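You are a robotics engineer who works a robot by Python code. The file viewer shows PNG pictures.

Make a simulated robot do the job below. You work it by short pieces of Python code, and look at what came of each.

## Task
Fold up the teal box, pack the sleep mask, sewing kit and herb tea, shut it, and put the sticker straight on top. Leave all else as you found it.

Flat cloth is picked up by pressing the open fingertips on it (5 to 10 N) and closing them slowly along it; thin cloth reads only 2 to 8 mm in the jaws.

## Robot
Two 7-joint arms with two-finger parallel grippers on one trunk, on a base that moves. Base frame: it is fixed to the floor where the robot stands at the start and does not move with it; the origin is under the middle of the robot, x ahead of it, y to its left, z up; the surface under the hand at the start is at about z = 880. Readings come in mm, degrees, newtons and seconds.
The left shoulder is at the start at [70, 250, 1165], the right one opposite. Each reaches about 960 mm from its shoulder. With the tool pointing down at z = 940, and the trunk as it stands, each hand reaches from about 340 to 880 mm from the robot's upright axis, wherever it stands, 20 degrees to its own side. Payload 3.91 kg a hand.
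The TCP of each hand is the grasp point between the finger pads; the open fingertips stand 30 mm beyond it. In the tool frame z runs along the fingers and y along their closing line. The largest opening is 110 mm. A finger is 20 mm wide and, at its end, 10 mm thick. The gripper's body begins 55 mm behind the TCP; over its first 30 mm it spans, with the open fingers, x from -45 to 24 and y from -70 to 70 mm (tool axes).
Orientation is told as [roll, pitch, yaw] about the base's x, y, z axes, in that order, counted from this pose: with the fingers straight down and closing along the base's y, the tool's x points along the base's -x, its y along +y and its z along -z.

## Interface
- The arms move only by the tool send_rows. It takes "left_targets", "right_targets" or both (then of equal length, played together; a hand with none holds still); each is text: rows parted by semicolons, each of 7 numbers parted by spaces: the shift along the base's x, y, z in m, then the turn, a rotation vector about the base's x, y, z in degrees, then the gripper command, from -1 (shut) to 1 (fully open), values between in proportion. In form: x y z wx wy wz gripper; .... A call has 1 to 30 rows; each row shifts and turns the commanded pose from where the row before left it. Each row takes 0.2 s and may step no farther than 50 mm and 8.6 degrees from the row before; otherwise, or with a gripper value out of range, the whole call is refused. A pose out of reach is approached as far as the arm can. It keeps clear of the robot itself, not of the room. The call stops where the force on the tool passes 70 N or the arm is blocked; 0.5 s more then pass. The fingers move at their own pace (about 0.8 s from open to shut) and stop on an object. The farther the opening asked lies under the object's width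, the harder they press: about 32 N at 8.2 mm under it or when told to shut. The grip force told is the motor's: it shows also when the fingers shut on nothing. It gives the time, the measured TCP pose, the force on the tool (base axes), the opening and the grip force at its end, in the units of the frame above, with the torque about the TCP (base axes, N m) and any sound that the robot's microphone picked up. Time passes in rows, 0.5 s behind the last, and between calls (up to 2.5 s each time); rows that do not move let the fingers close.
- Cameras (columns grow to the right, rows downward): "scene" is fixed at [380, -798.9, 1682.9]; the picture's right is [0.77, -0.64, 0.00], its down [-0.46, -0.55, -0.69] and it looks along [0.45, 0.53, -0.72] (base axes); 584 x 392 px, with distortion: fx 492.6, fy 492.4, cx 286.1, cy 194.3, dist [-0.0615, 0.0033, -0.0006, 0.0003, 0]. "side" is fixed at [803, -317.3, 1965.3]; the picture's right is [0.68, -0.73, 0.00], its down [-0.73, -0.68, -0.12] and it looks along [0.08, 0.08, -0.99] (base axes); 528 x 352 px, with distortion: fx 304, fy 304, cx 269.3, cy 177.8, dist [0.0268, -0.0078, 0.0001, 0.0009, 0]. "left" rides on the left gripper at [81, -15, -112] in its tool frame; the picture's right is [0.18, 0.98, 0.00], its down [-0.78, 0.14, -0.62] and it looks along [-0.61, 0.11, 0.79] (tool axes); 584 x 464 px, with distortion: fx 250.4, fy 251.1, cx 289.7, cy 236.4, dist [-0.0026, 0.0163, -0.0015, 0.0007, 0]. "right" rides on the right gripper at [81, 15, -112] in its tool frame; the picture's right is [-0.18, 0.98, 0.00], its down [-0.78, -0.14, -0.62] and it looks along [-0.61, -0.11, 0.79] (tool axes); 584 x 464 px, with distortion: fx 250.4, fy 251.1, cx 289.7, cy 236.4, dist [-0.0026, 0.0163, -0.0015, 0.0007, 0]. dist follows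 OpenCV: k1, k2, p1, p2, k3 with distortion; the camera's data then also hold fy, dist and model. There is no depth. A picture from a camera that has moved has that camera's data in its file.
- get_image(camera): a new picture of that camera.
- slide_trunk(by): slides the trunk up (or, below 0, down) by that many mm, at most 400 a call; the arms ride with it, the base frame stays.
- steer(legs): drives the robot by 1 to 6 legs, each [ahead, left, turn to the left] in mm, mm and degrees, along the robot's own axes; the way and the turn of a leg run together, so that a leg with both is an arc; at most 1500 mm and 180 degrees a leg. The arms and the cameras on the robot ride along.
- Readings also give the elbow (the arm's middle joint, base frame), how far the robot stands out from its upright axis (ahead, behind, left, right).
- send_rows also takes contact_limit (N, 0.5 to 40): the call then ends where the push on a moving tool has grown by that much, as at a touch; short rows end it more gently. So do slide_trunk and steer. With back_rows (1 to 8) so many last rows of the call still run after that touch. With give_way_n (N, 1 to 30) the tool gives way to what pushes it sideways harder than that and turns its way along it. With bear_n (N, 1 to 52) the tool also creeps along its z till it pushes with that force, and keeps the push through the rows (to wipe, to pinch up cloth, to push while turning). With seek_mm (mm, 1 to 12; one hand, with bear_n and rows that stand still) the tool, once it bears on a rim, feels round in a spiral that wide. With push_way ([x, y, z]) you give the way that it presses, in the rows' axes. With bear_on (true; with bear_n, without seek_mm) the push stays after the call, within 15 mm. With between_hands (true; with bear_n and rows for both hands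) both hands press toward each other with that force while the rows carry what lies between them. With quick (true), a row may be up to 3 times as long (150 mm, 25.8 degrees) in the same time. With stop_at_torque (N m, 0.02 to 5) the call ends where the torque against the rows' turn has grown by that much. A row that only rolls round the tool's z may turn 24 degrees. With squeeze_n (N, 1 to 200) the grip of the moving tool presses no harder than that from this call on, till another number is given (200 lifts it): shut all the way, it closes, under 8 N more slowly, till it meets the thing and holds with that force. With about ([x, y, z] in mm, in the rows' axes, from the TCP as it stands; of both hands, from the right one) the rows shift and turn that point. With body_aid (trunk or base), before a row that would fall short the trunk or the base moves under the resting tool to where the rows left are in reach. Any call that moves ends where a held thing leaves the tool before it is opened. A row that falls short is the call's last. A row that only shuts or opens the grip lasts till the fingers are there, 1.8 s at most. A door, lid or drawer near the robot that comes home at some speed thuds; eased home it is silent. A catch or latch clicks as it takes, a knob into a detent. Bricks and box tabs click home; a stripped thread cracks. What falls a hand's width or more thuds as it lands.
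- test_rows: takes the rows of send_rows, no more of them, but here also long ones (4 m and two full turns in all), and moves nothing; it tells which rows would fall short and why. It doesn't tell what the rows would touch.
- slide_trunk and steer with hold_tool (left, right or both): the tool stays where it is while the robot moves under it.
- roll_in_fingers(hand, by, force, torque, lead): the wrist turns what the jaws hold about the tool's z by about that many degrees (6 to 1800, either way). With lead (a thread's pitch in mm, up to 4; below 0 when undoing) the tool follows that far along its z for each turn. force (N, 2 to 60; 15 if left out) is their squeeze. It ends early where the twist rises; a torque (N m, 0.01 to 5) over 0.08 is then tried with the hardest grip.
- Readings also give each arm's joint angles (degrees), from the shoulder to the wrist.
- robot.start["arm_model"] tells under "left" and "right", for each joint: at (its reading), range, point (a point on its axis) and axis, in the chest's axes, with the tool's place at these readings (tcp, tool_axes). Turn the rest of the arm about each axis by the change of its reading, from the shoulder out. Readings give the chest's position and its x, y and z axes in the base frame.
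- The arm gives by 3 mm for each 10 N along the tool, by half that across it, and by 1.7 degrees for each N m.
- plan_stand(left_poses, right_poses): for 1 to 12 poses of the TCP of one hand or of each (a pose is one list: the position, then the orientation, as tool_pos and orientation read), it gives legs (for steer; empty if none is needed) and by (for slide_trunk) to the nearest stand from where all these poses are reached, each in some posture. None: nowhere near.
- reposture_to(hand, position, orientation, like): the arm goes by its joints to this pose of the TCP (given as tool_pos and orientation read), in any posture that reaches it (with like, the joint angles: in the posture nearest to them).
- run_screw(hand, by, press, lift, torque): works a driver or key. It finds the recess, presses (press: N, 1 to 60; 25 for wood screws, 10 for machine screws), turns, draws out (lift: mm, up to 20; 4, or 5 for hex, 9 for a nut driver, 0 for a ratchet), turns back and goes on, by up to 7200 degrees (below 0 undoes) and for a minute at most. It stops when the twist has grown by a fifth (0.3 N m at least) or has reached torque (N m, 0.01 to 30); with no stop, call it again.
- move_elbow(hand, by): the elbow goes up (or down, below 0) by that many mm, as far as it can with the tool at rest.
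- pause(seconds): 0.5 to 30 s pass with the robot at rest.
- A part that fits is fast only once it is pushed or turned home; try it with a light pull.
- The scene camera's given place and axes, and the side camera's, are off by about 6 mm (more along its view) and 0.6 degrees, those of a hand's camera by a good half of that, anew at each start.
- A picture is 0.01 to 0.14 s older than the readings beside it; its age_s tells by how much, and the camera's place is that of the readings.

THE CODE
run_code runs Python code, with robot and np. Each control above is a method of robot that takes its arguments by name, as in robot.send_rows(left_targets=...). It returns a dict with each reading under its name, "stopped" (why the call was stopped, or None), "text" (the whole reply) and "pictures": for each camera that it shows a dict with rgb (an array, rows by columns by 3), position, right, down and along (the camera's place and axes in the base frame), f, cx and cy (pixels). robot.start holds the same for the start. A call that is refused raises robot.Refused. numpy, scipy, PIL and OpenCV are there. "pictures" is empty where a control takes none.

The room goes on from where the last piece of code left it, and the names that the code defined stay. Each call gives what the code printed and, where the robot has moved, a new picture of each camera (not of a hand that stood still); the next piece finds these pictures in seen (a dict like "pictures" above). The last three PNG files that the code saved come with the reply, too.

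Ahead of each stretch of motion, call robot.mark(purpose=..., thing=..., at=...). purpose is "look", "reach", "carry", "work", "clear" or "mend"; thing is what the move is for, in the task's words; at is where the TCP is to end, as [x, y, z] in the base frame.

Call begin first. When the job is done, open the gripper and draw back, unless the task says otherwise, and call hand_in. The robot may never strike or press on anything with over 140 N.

Request:
begin()

```text
The code runs in /workdir/runs/start0.
t: 0.0
left_tool_pos: [617.5, -28.1, 1105.4]
left_orientation: [0.2, 0.1, 0.1]
left_wrist_force: [0.4, 0.3, 1.1]
left_moment: [0.0, -0.01, -0.02]
left_width: 109.9
left_grip_force: 0.0
left_joint angles: [85.3, 6.4, -62.2, 78.0, 78.7, -115.3, 68.0]
left_elbow: [470.3, 276.2, 1143.4]
right_tool_pos: [385.6, -431.6, 1086.8]
right_orientation: [0.0, 0.1, 0.1]
right_wrist_force: [-0.2, -0.5, -0.1]
right_moment: [-0.03, 0.0, -0.04]
right_width: 110.0
right_grip_force: 0.0
right_joint angles: [34.2, 80.9, -9.0, 127.7, -80.1, 114.7, -136.7]
right_elbow: [122.7, -644.5, 1122.5]
trunk travel left (down, up): [-600.0, 340.0]
robot x, y, heading: [-1.7, 1.5, 0.3]
stands out: [670.0, 290.0, 356.0, 726.0]
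chest position: [3.2, -1.7, 1164.4]
chest axes: [[1.0, 0.0, -0.0035], [0.0, 1.0, 0.0018], [0.0035, -0.0018, 1.0]]
at 0 s; pictures: scene, right, left, side
```

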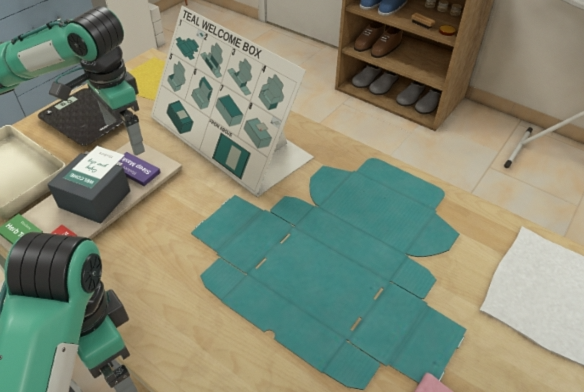

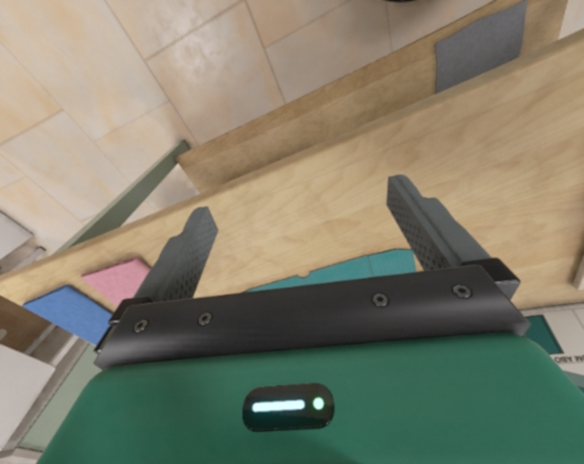

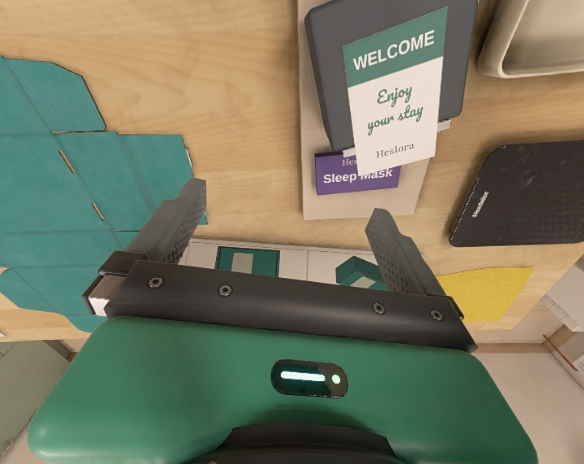

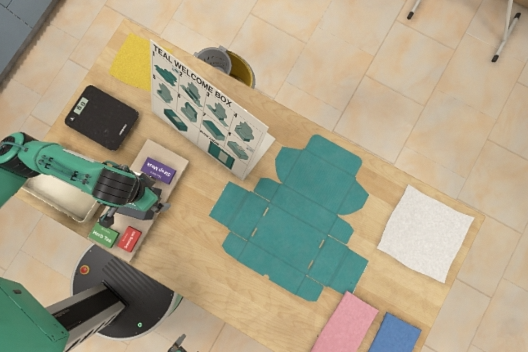

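```python
import cv2, os, json
from PIL import Image
print(robot.start.keys())
P=robot.start['pictures']
for k,v in P.items():
    print(k,{a:(b if a!='rgb' else b.shape) for a,b in v.items()})
print(robot.start['arm_model'])
print(os.getcwd())
def up(img,box,s,name):
    x0,y0,x1,y1=box
    c=img[y0:y1,x0:x1]
    c=cv2.resize(c,None,fx=s,fy=s,interpolation=cv2.INTER_CUBIC)
    Image.fromarray(c).save(name)
up(P['scene']['rgb'],(140,0,320,200),6,'a.png')
up(P['scene']['rgb'],(180,140,480,392),4,'b.png')
up(P['side']['rgb'],(60,110,400,320),4,'c.png')
```

```text
dict_keys(['stopped', 'text', 't', 'left_tool_pos', 'left_orientation', 'left_wrist_force', 'left_moment', 'left_width', 'left_grip_force', 'left_joint angles', 'left_elbow', 'right_tool_pos', 'right_orientation', 'right_wrist_force', 'right_moment', 'right_width', 'right_grip_force', 'right_joint angles', 'right_elbow', 'trunk travel left (down, up)', 'robot x, y, heading', 'stands out', 'chest position', 'chest axes', 'pictures', 'arm_model'])
scene {'position': array([ 380. , -798.9, 1682.9]), 'right': array([ 0.7651, -0.644 ,  0.    ]), 'down': array([-0.4645, -0.5518, -0.6927]), 'along': array([ 0.446 ,  0.5299, -0.7213]), 'f': 492.6, 'cx': 286.1, 'cy': 194.3, 'fy': 492.4, 'dist': array([-0.0615,  0.0033, -0.0006,  0.0003,  0.    ]), 'model': 'radial', 'age_s': 0.032, 'rgb': (392, 584, 3)}
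right {'position': array([ 303.5, -417.2, 1198.2]), 'right': array([ 1.783e-01,  9.840e-01, -1.000e-04]), 'down': array([ 0.777 , -0.1406,  0.6136]), 'along': array([ 0.6037, -0.1095, -0.7896]), 'f': 250.4, 'cx': 289.7, 'cy': 236.4, 'fy': 251.1, 'dist': array([-0.0026,  0.0163, -0.0015,  0.0007,  0.    ]), 'model': 'radial', 'age_s': 0.046, 'rgb': (464, 584, 3)}
left {'position': array([ 536.4,  -44.5, 1217.4]), 'right': array([-0.1789,  0.9838,  0.0019]), 'down': array([0.7765, 0.1401, 0.6144]), 'along': array([ 0.6042,  0.1113, -0.789 ]), 'f': 250.4, 'cx': 289.7, 'cy': 236.4, 'fy': 251.1, 'dist': array([-0.0026,  0.0163, -0.0015,  0.0007,  0.    ]), 'model': 'radial', 'age_s': 0.022, 'rgb': (464, 584, 3)}
side {'position': array([ 803. , -317.3, 1965.3]), 'right': array([ 0.6798, -0.7334,  0.    ]), 'down': array([-0.7285, -0.6753, -0.1156]), 'along': array([ 0.0848,  0.0786, -0.9933]), 'f': 304.0, 'cx': 269.3, 'cy': 177.8, 'fy': 304.0, 'dist': array([ 0.0268, -0.0078,  0.0001,  0.0009,  0.    ]), 'model': 'radial', 'age_s': 0.024, 'rgb': (352, 528, 3)}
{'left': {'at': [85.3, 6.39, -62.25, 78.02, 78.74, -115.33, 67.96], 'range': [[-66.0, 170.0], [-23.0, 147.0], [-147.0, 147.0], [2.0, 144.0], [-164.0, 164.0], [-115.0, 115.0], [-172.0, 172.0]], 'point': [[65.9, 176.5, 0.2], [65.9, 252.1, 0.1], [184.8, 265.5, -9.3], [464.9, 279.0, -22.0], [523.7, 185.8, 25.7], [608.6, -24.7, 134.3], [608.9, -24.8, 79.3]], 'axis': [[0.0, -1.0, 0.0018], [0.0785, 0.0018, 0.9969], [-0.9907, -0.1111, 0.0783], [-0.0178, -0.4644, -0.8854], [-0.3374, 0.8364, -0.4319], [-0.9265, -0.3762, -0.0046], [-0.006, 0.0023, 1.0]], 'slides': [False, False, False, False, False, False, False], 'tcp': [609.7, -25.1, -55.7], 'tool_axes': [[-1.0, -0.0009, -0.006], [-0.0009, 1.0, -0.0024], [0.006, -0.0023, -1.0]]},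 'right': {'at': [34.23, 80.9, -8.96, 127.69, -80.1, 114.73, -136.75], 'range': [[-66.0, 170.0], [-23.0, 147.0], [-147.0, 147.0], [2.0, 144.0], [-164.0, 164.0], [-115.0, 115.0], [-172.0, 172.0]], 'point': [[65.9, -172.3, 0.9], [65.9, -247.9, 1.0], [76.7, -366.4, -14.4], [119.7, -642.4, -41.8], [210.2, -583.9, 11.2], [375.9, -426.9, 116.9], [376.2, -427.1, 61.9]], 'axis': [[0.0, -1.0, 0.0018], [-0.8248, -0.001, -0.5654], [0.0894, -0.9877, -0.1286], [-0.4231, -0.1546, 0.8928], [0.6588, 0.624, 0.4203], [-0.6855, 0.728, -0.0062], [0.0058, -0.0031, -1.0]], 'slides': [False, False, False, False, False, False, False], 'tcp': [377.0, -427.5, -73.1], 'tool_axes': [[-1.0, -0.0005, -0.0058], [-0.0004, 1.0, -0.0031], [0.0058, -0.0031, -1.0]]}}
/workdir/runs/start0
at 0 s; pictures: a.png, b.png, c.png
```

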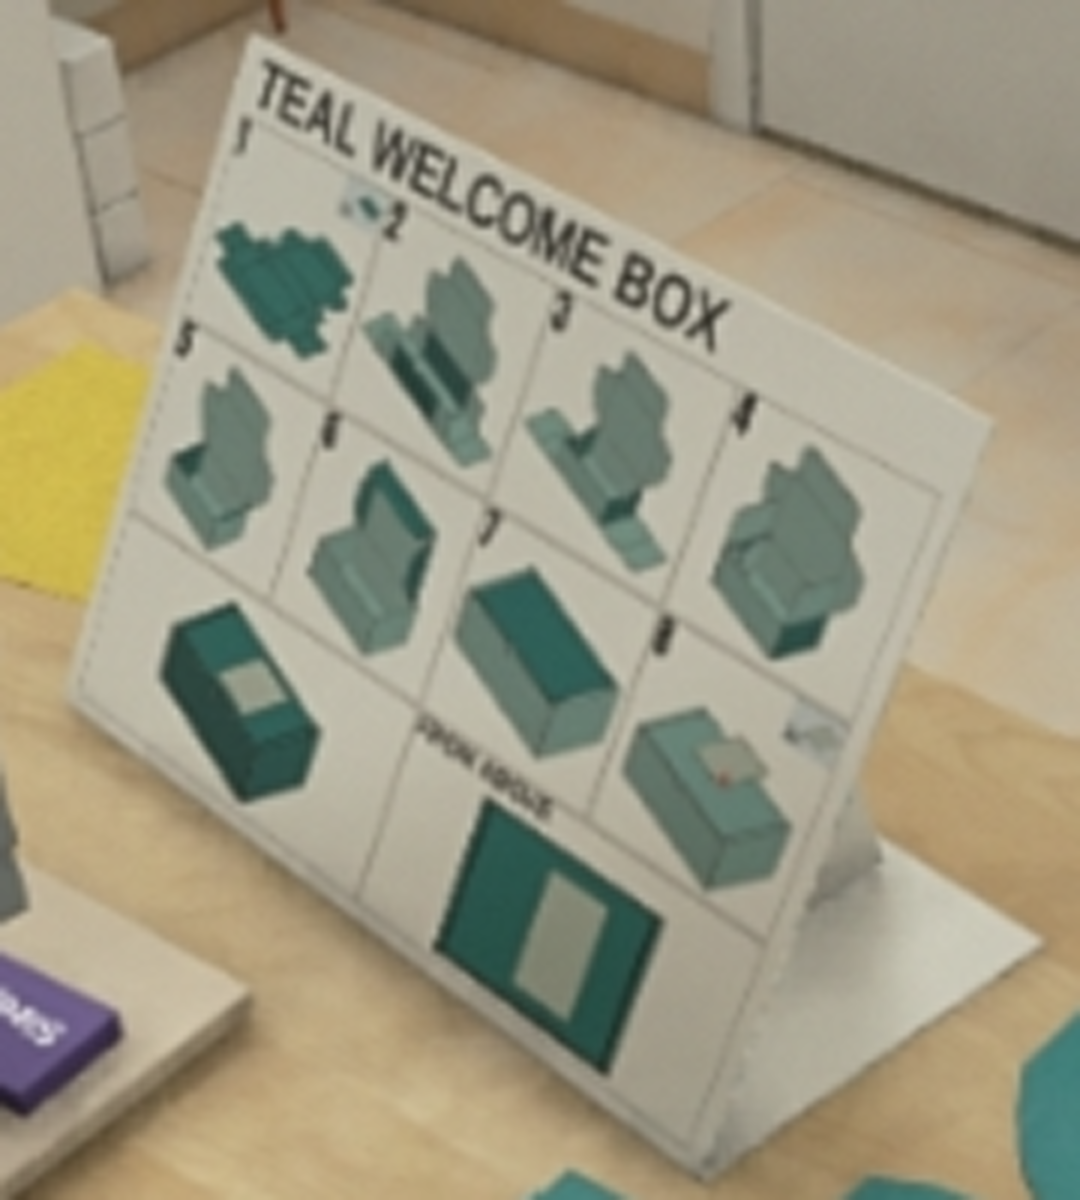

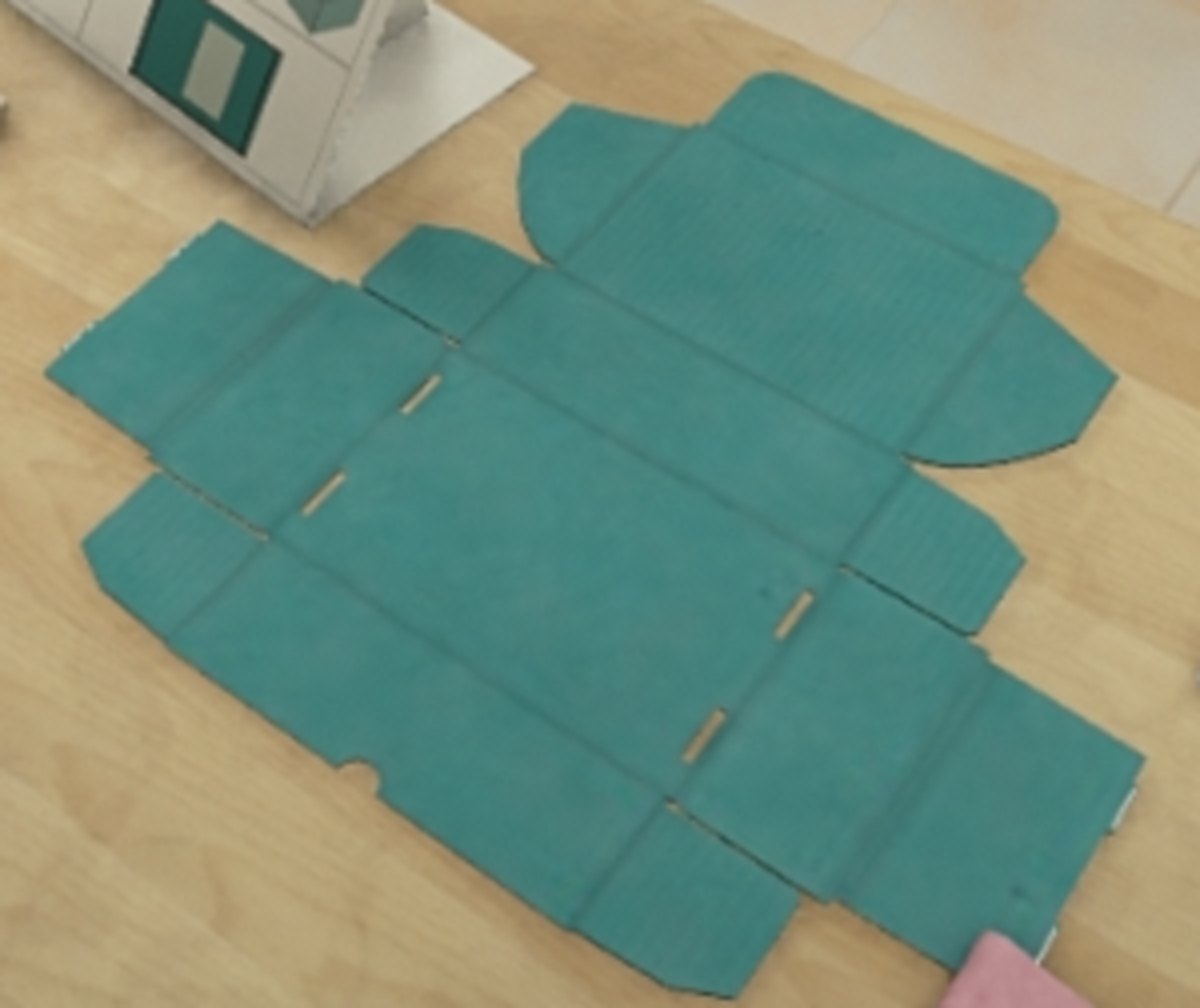

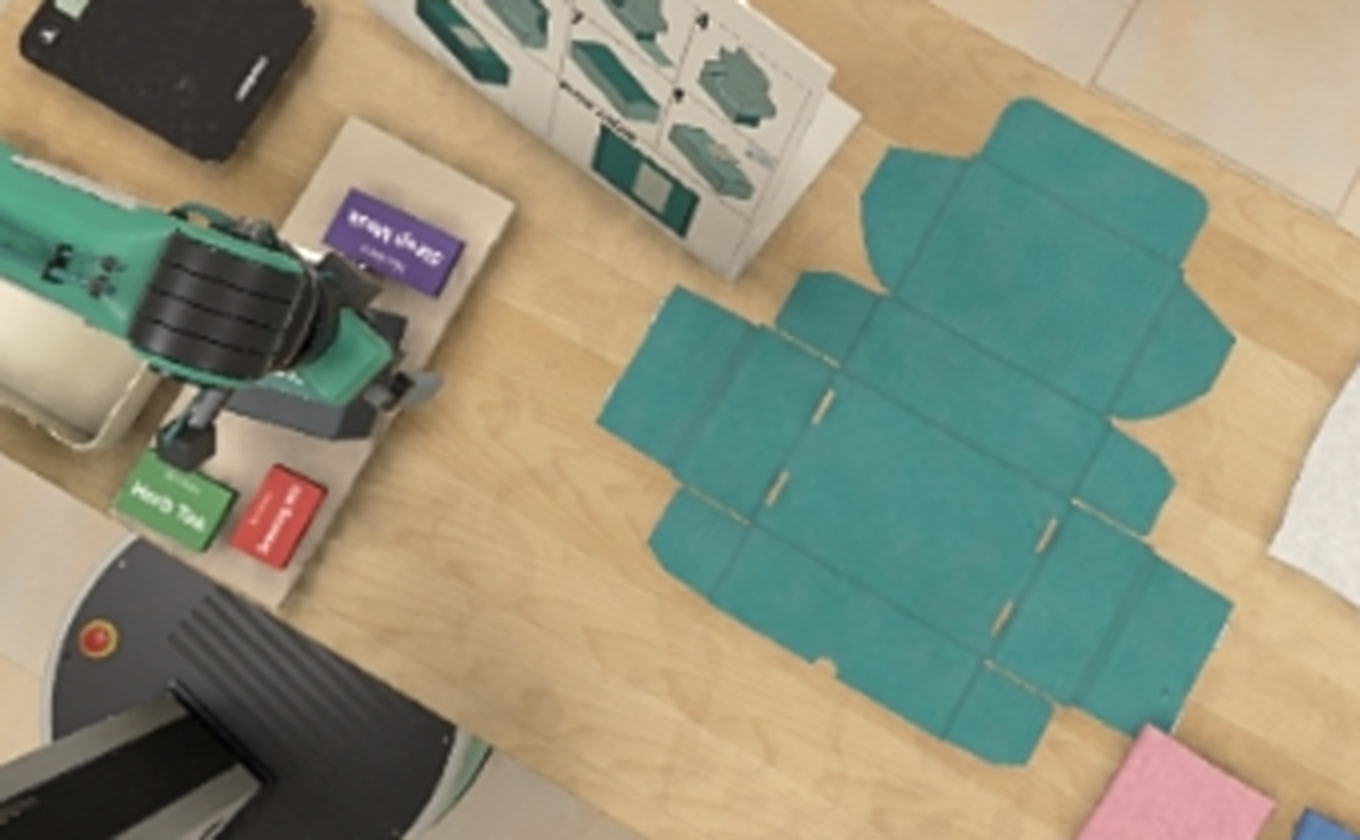

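```python
def Kof(c): return np.array([[c['f'],0,c['cx']],[0,c.get('fy',c['f']),c['cy']],[0,0,1.]])
def Rof(c): return np.array([c['right'],c['down'],c['along']],float)
def proj(c,pts):
    pts=np.asarray(pts,float).reshape(-1,3)
    q=(pts-c['position'])@Rof(c).T
    z=np.where(q[:,2]>1e-3,q[:,2],np.nan)
    x=q[:,0]/z;y=q[:,1]/z
    k1,k2,p1,p2,k3=c['dist']
    r2=x*x+y*y
    rad=1+k1*r2+k2*r2*r2+k3*r2**3
    xd=x*rad+2*p1*x*y+p2*(r2+2*x*x); yd=y*rad+p1*(r2+2*y*y)+2*p2*x*y
    return np.stack([c['f']*xd+c['cx'],c.get('fy',c['f'])*yd+c['cy']],1)
def ray(c,uv):
    uv=np.asarray(uv,float).reshape(-1,1,2)
    n=cv2.undistortPoints(uv,Kof(c),np.array(c['dist'],float)).reshape(-1,2)
    d=np.c_[n,np.ones(len(n))]@Rof(c)
    return d/np.linalg.norm(d,axis=1,keepdims=True)
def onz(c,uv,z):
    d=ray(c,uv); t=(z-c['position'][2])/d[:,2]
    return c['position']+d*t[:,None]
def tri(cs,uvs):
    A=np.zeros((3,3));b=np.zeros(3);L=[]
    for c,uv in zip(cs,uvs):
        d=ray(c,uv)[0];M=np.eye(3)-np.outer(d,d);A+=M;b+=M@c['position'];L.append((M,c['position']))
    p=np.linalg.solve(A,b)
    return p,[float(np.linalg.norm(M@(p-o))) for M,o in L]
def ortho(c,x0,x1,y0,y1,z,s=2,grid=50,name=None):
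    # picture: up = +x, right = -y
    W=int((y1-y0)*s);H=int((x1-x0)*s)
    yy=y1-(np.arange(W)+.5)/s; xx=x1-(np.arange(H)+.5)/s
    Y,X=np.meshgrid(yy,xx)
    uv=proj(c,np.stack([X.ravel(),Y.ravel(),np.full(X.size,z)],1))
    uv=np.nan_to_num(uv,nan=-10).astype(np.float32)
    im=cv2.remap(c['rgb'],uv[:,0].reshape(H,W),uv[:,1].reshape(H,W),cv2.INTER_CUBIC)
    im=np.ascontiguousarray(im)
    if grid:
        ov=im.copy()
        for x in range(int(np.ceil(x0/grid)*grid),int(x1)+1,grid):
            r=int((x1-x)*s);cv2.line(ov,(0,r),(W,r),(255,0,0),1)
        for y in range(int(np.ceil(y0/grid)*grid),int(y1)+1,grid):
            r=int((y1-y)*s);cv2.line(ov,(r,0),(r,H),(255,0,0),1)
        im=cv2.addWeighted(im,.7,ov,.3,0)
        for x in range(int(np.ceil(x0/grid)*grid),int(x1)+1,grid):
            cv2.putText(im,str(x),(2,int((x1-x)*s)-2),0,.45,(0,0,255),1)
        for y in range(int(np.ceil(y0/grid)*grid),int(y1)+1,grid):
            cv2.putText(im,str(y),(int((y1-y)*s)+2,14),0,.45,(0,0,255),1)
    if name: Image.fromarray(im).save(name)
    return im
ortho(P['side'],250,1250,-950,450,880,1,100,'a.png')
ortho(P['scene'],250,1250,-950,450,880,1,100,'b.png')
ortho(P['left'],250,1250,-950,450,880,1,100,'c.png');
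```

```text
at 0 s; pictures: a.png, b.png, c.png
```

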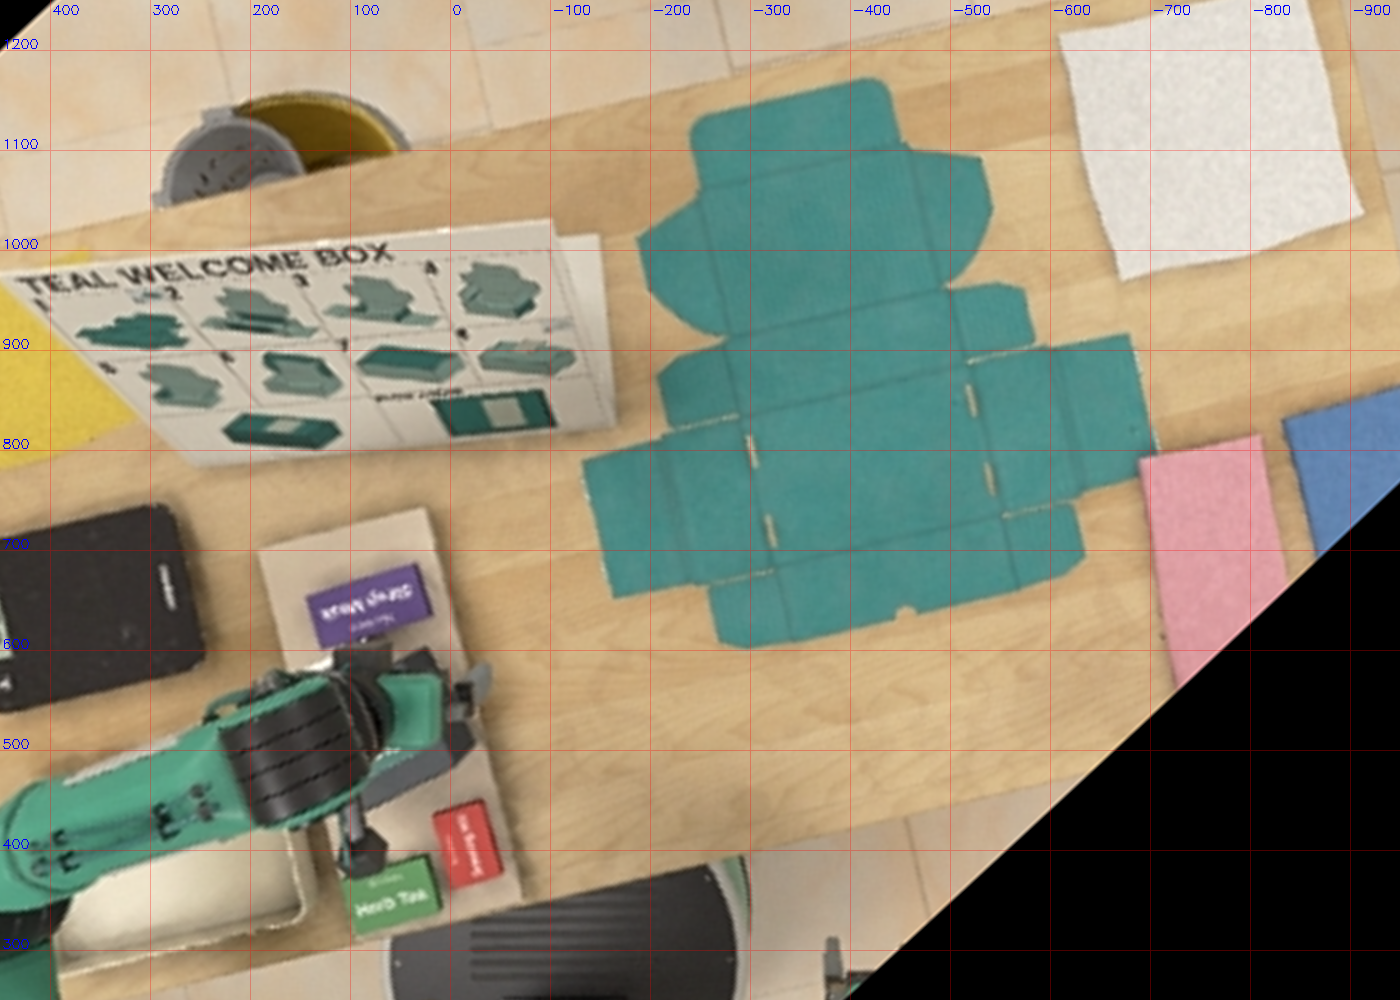

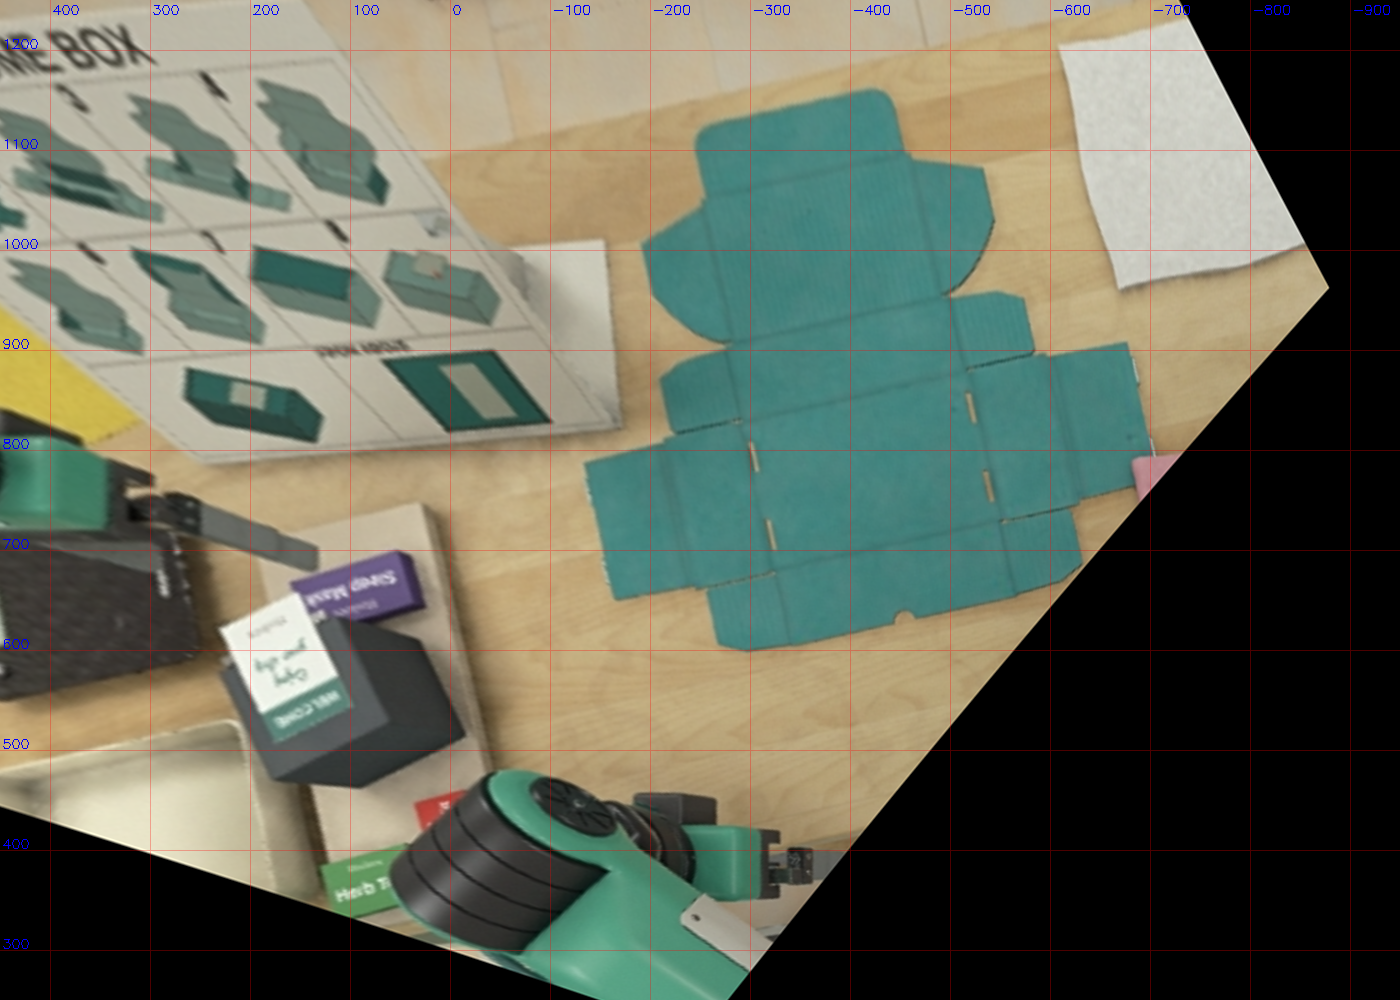

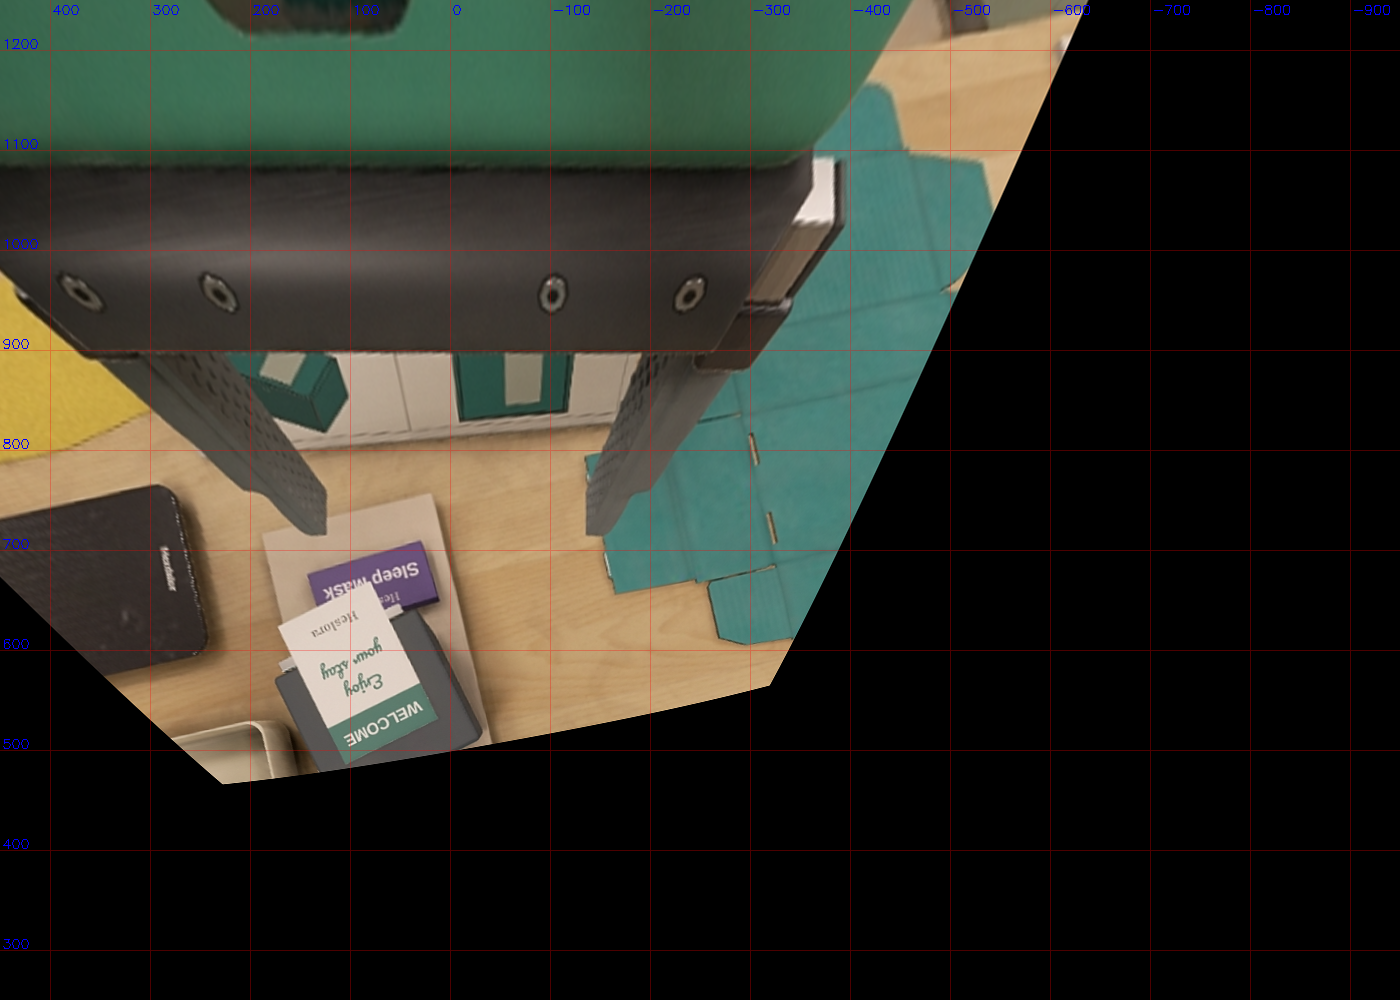

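```python
def snap(cam,n=1):
    acc=None
    for i in range(n):
        r=robot.get_image(camera=cam)
        c=r['pictures'][cam]
        acc=c['rgb'].astype(np.float32) if acc is None else acc+c['rgb']
    c=dict(c);c['rgb']=np.clip(acc/n+.5,0,255).astype(np.uint8)
    return c
S0={k:snap(k,8) for k in ['scene','side','left','right']}
im=S0['scene']['rgb']
src=np.float32([[140+250/6,35/6],[140+993/6,420/6],[140+708/6,1180/6],[140+68/6,700/6]])-0.4
dst=np.float32([[0,0],[1400,0],[1400,1000],[0,1000]])
M=cv2.getPerspectiveTransform(src,dst)
w=cv2.warpPerspective(im,M,(1400,1000),flags=cv2.INTER_LANCZOS4)
Image.fromarray(w).save('a.png')
ortho(S0['scene'],560,1200,-740,-100,882,2,50,'b.png')
ortho(S0['side'],560,1200,-740,-100,882,2,50,'c.png')
print(robot.get_image(camera='scene')['text'])
```

```text
taken
at 0 s; pictures: a.png, b.png, c.png
```

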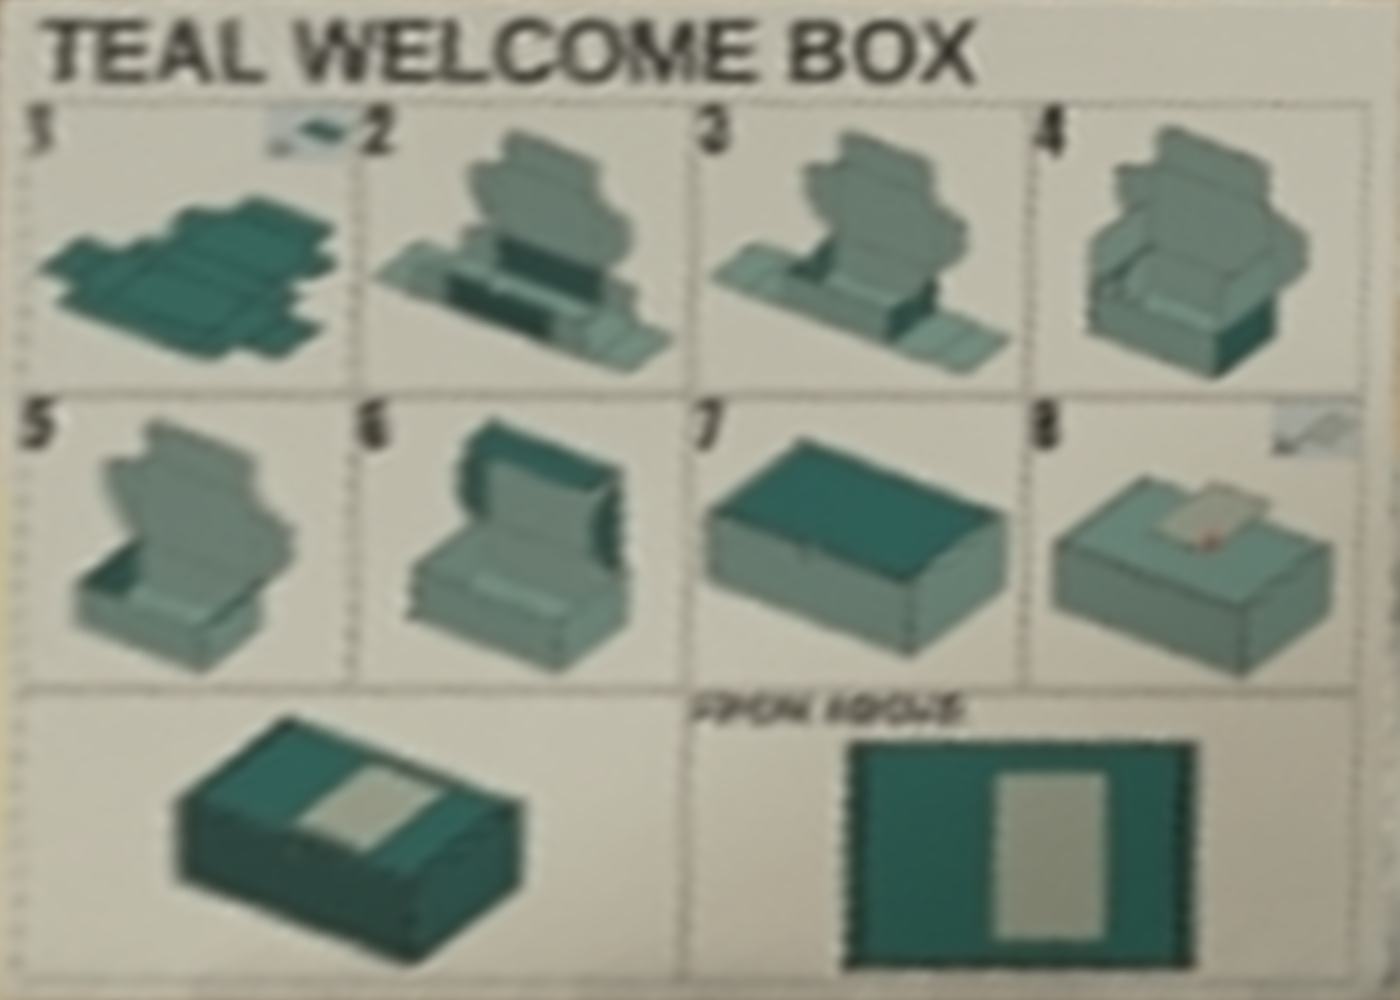

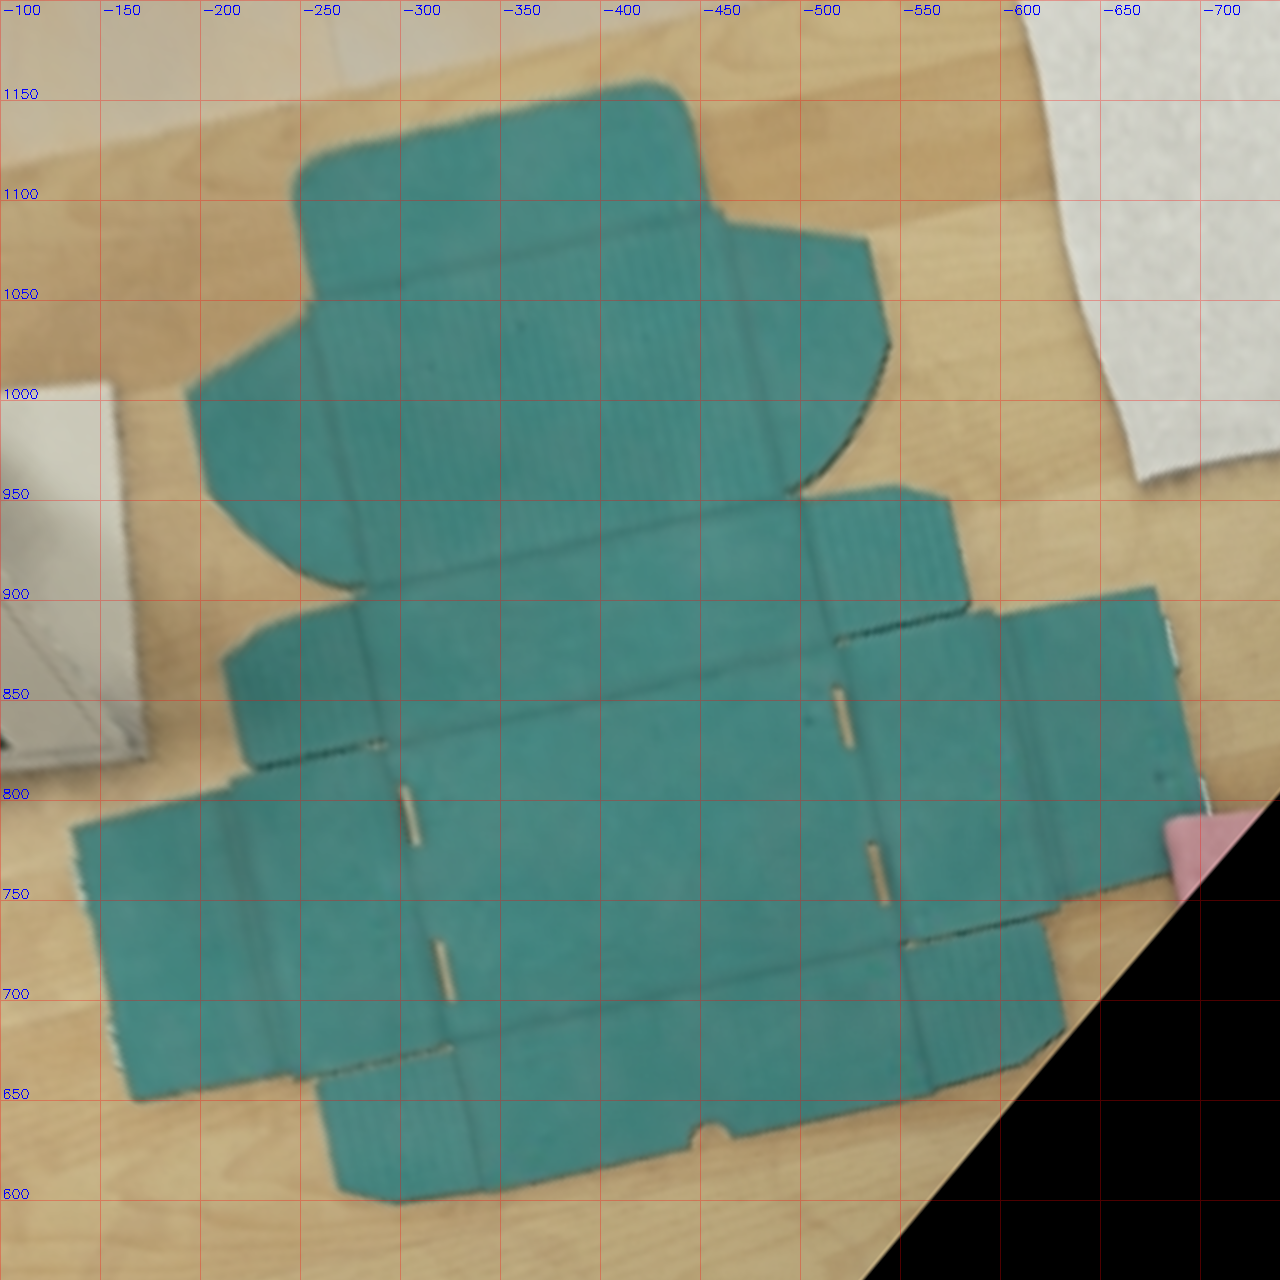

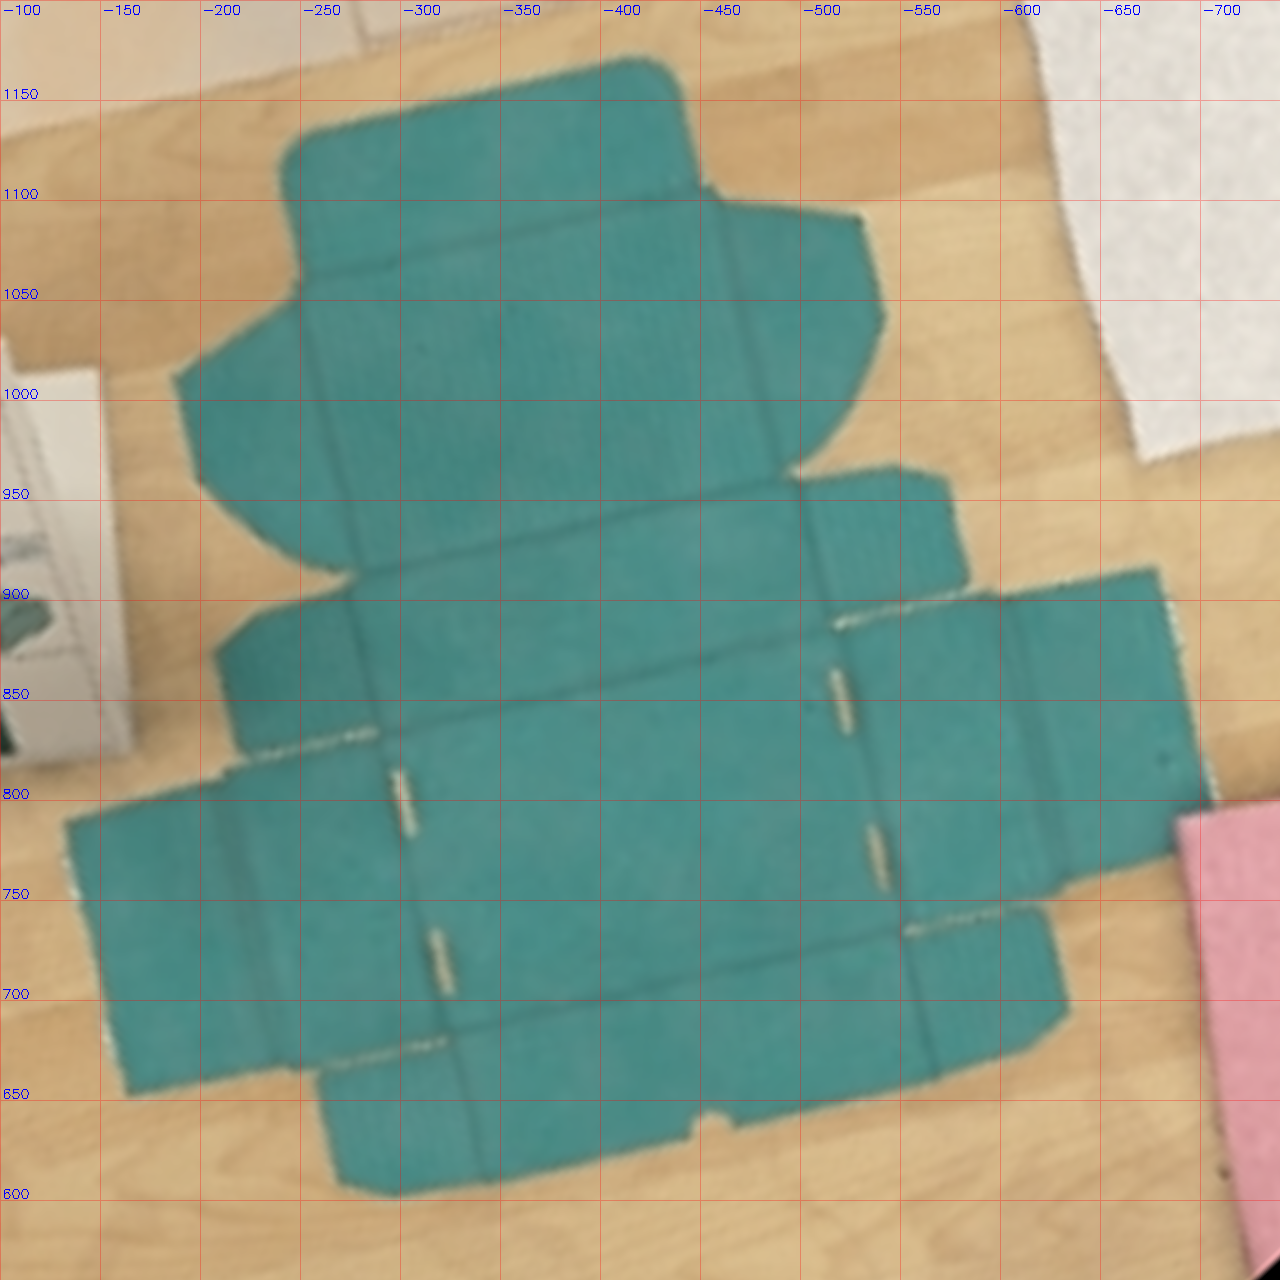

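```python
up(S0['left']['rgb'],(0,0,584,340),2.5,'a.png')
up(S0['right']['rgb'],(0,0,584,400),2.5,'b.png')
up(S0['scene']['rgb'],(0,0,200,392),3.5,'c.png')
for z in [0,100,200,300]:
    print(z,onz(S0['right'],[[180,157],[500,0],[400,0],[0,215],[35,240]],z).round())
print(onz(S0['right'],[[0,282],[200,200],[584,35]],880).round())
```

```text
0 [[  645. -1022.     0.]
 [  342.   308.     0.]
 [  271.   -24.     0.]
 [  787. -2148.     0.]
 [  974. -2109.     0.]]
100 [[  617.  -971.   100.]
 [  339.   248.   100.]
 [  274.   -57.   100.]
 [  746. -2003.   100.]
 [  918. -1967.   100.]]
200 [[  588.  -921.   200.]
 [  336.   187.   200.]
 [  277.   -89.   200.]
 [  706. -1859.   200.]
 [  862. -1826.   200.]]
300 [[  560.  -870.   300.]
 [  332.   127.   300.]
 [  279.  -122.   300.]
 [  666. -1714.   300.]
 [  806. -1685.   300.]]
[[  557. -1002.   880.]
 [  458.  -577.   880.]
 [  357.  -140.   880.]]
at 0 s; pictures: a.png, b.png, c.png
```

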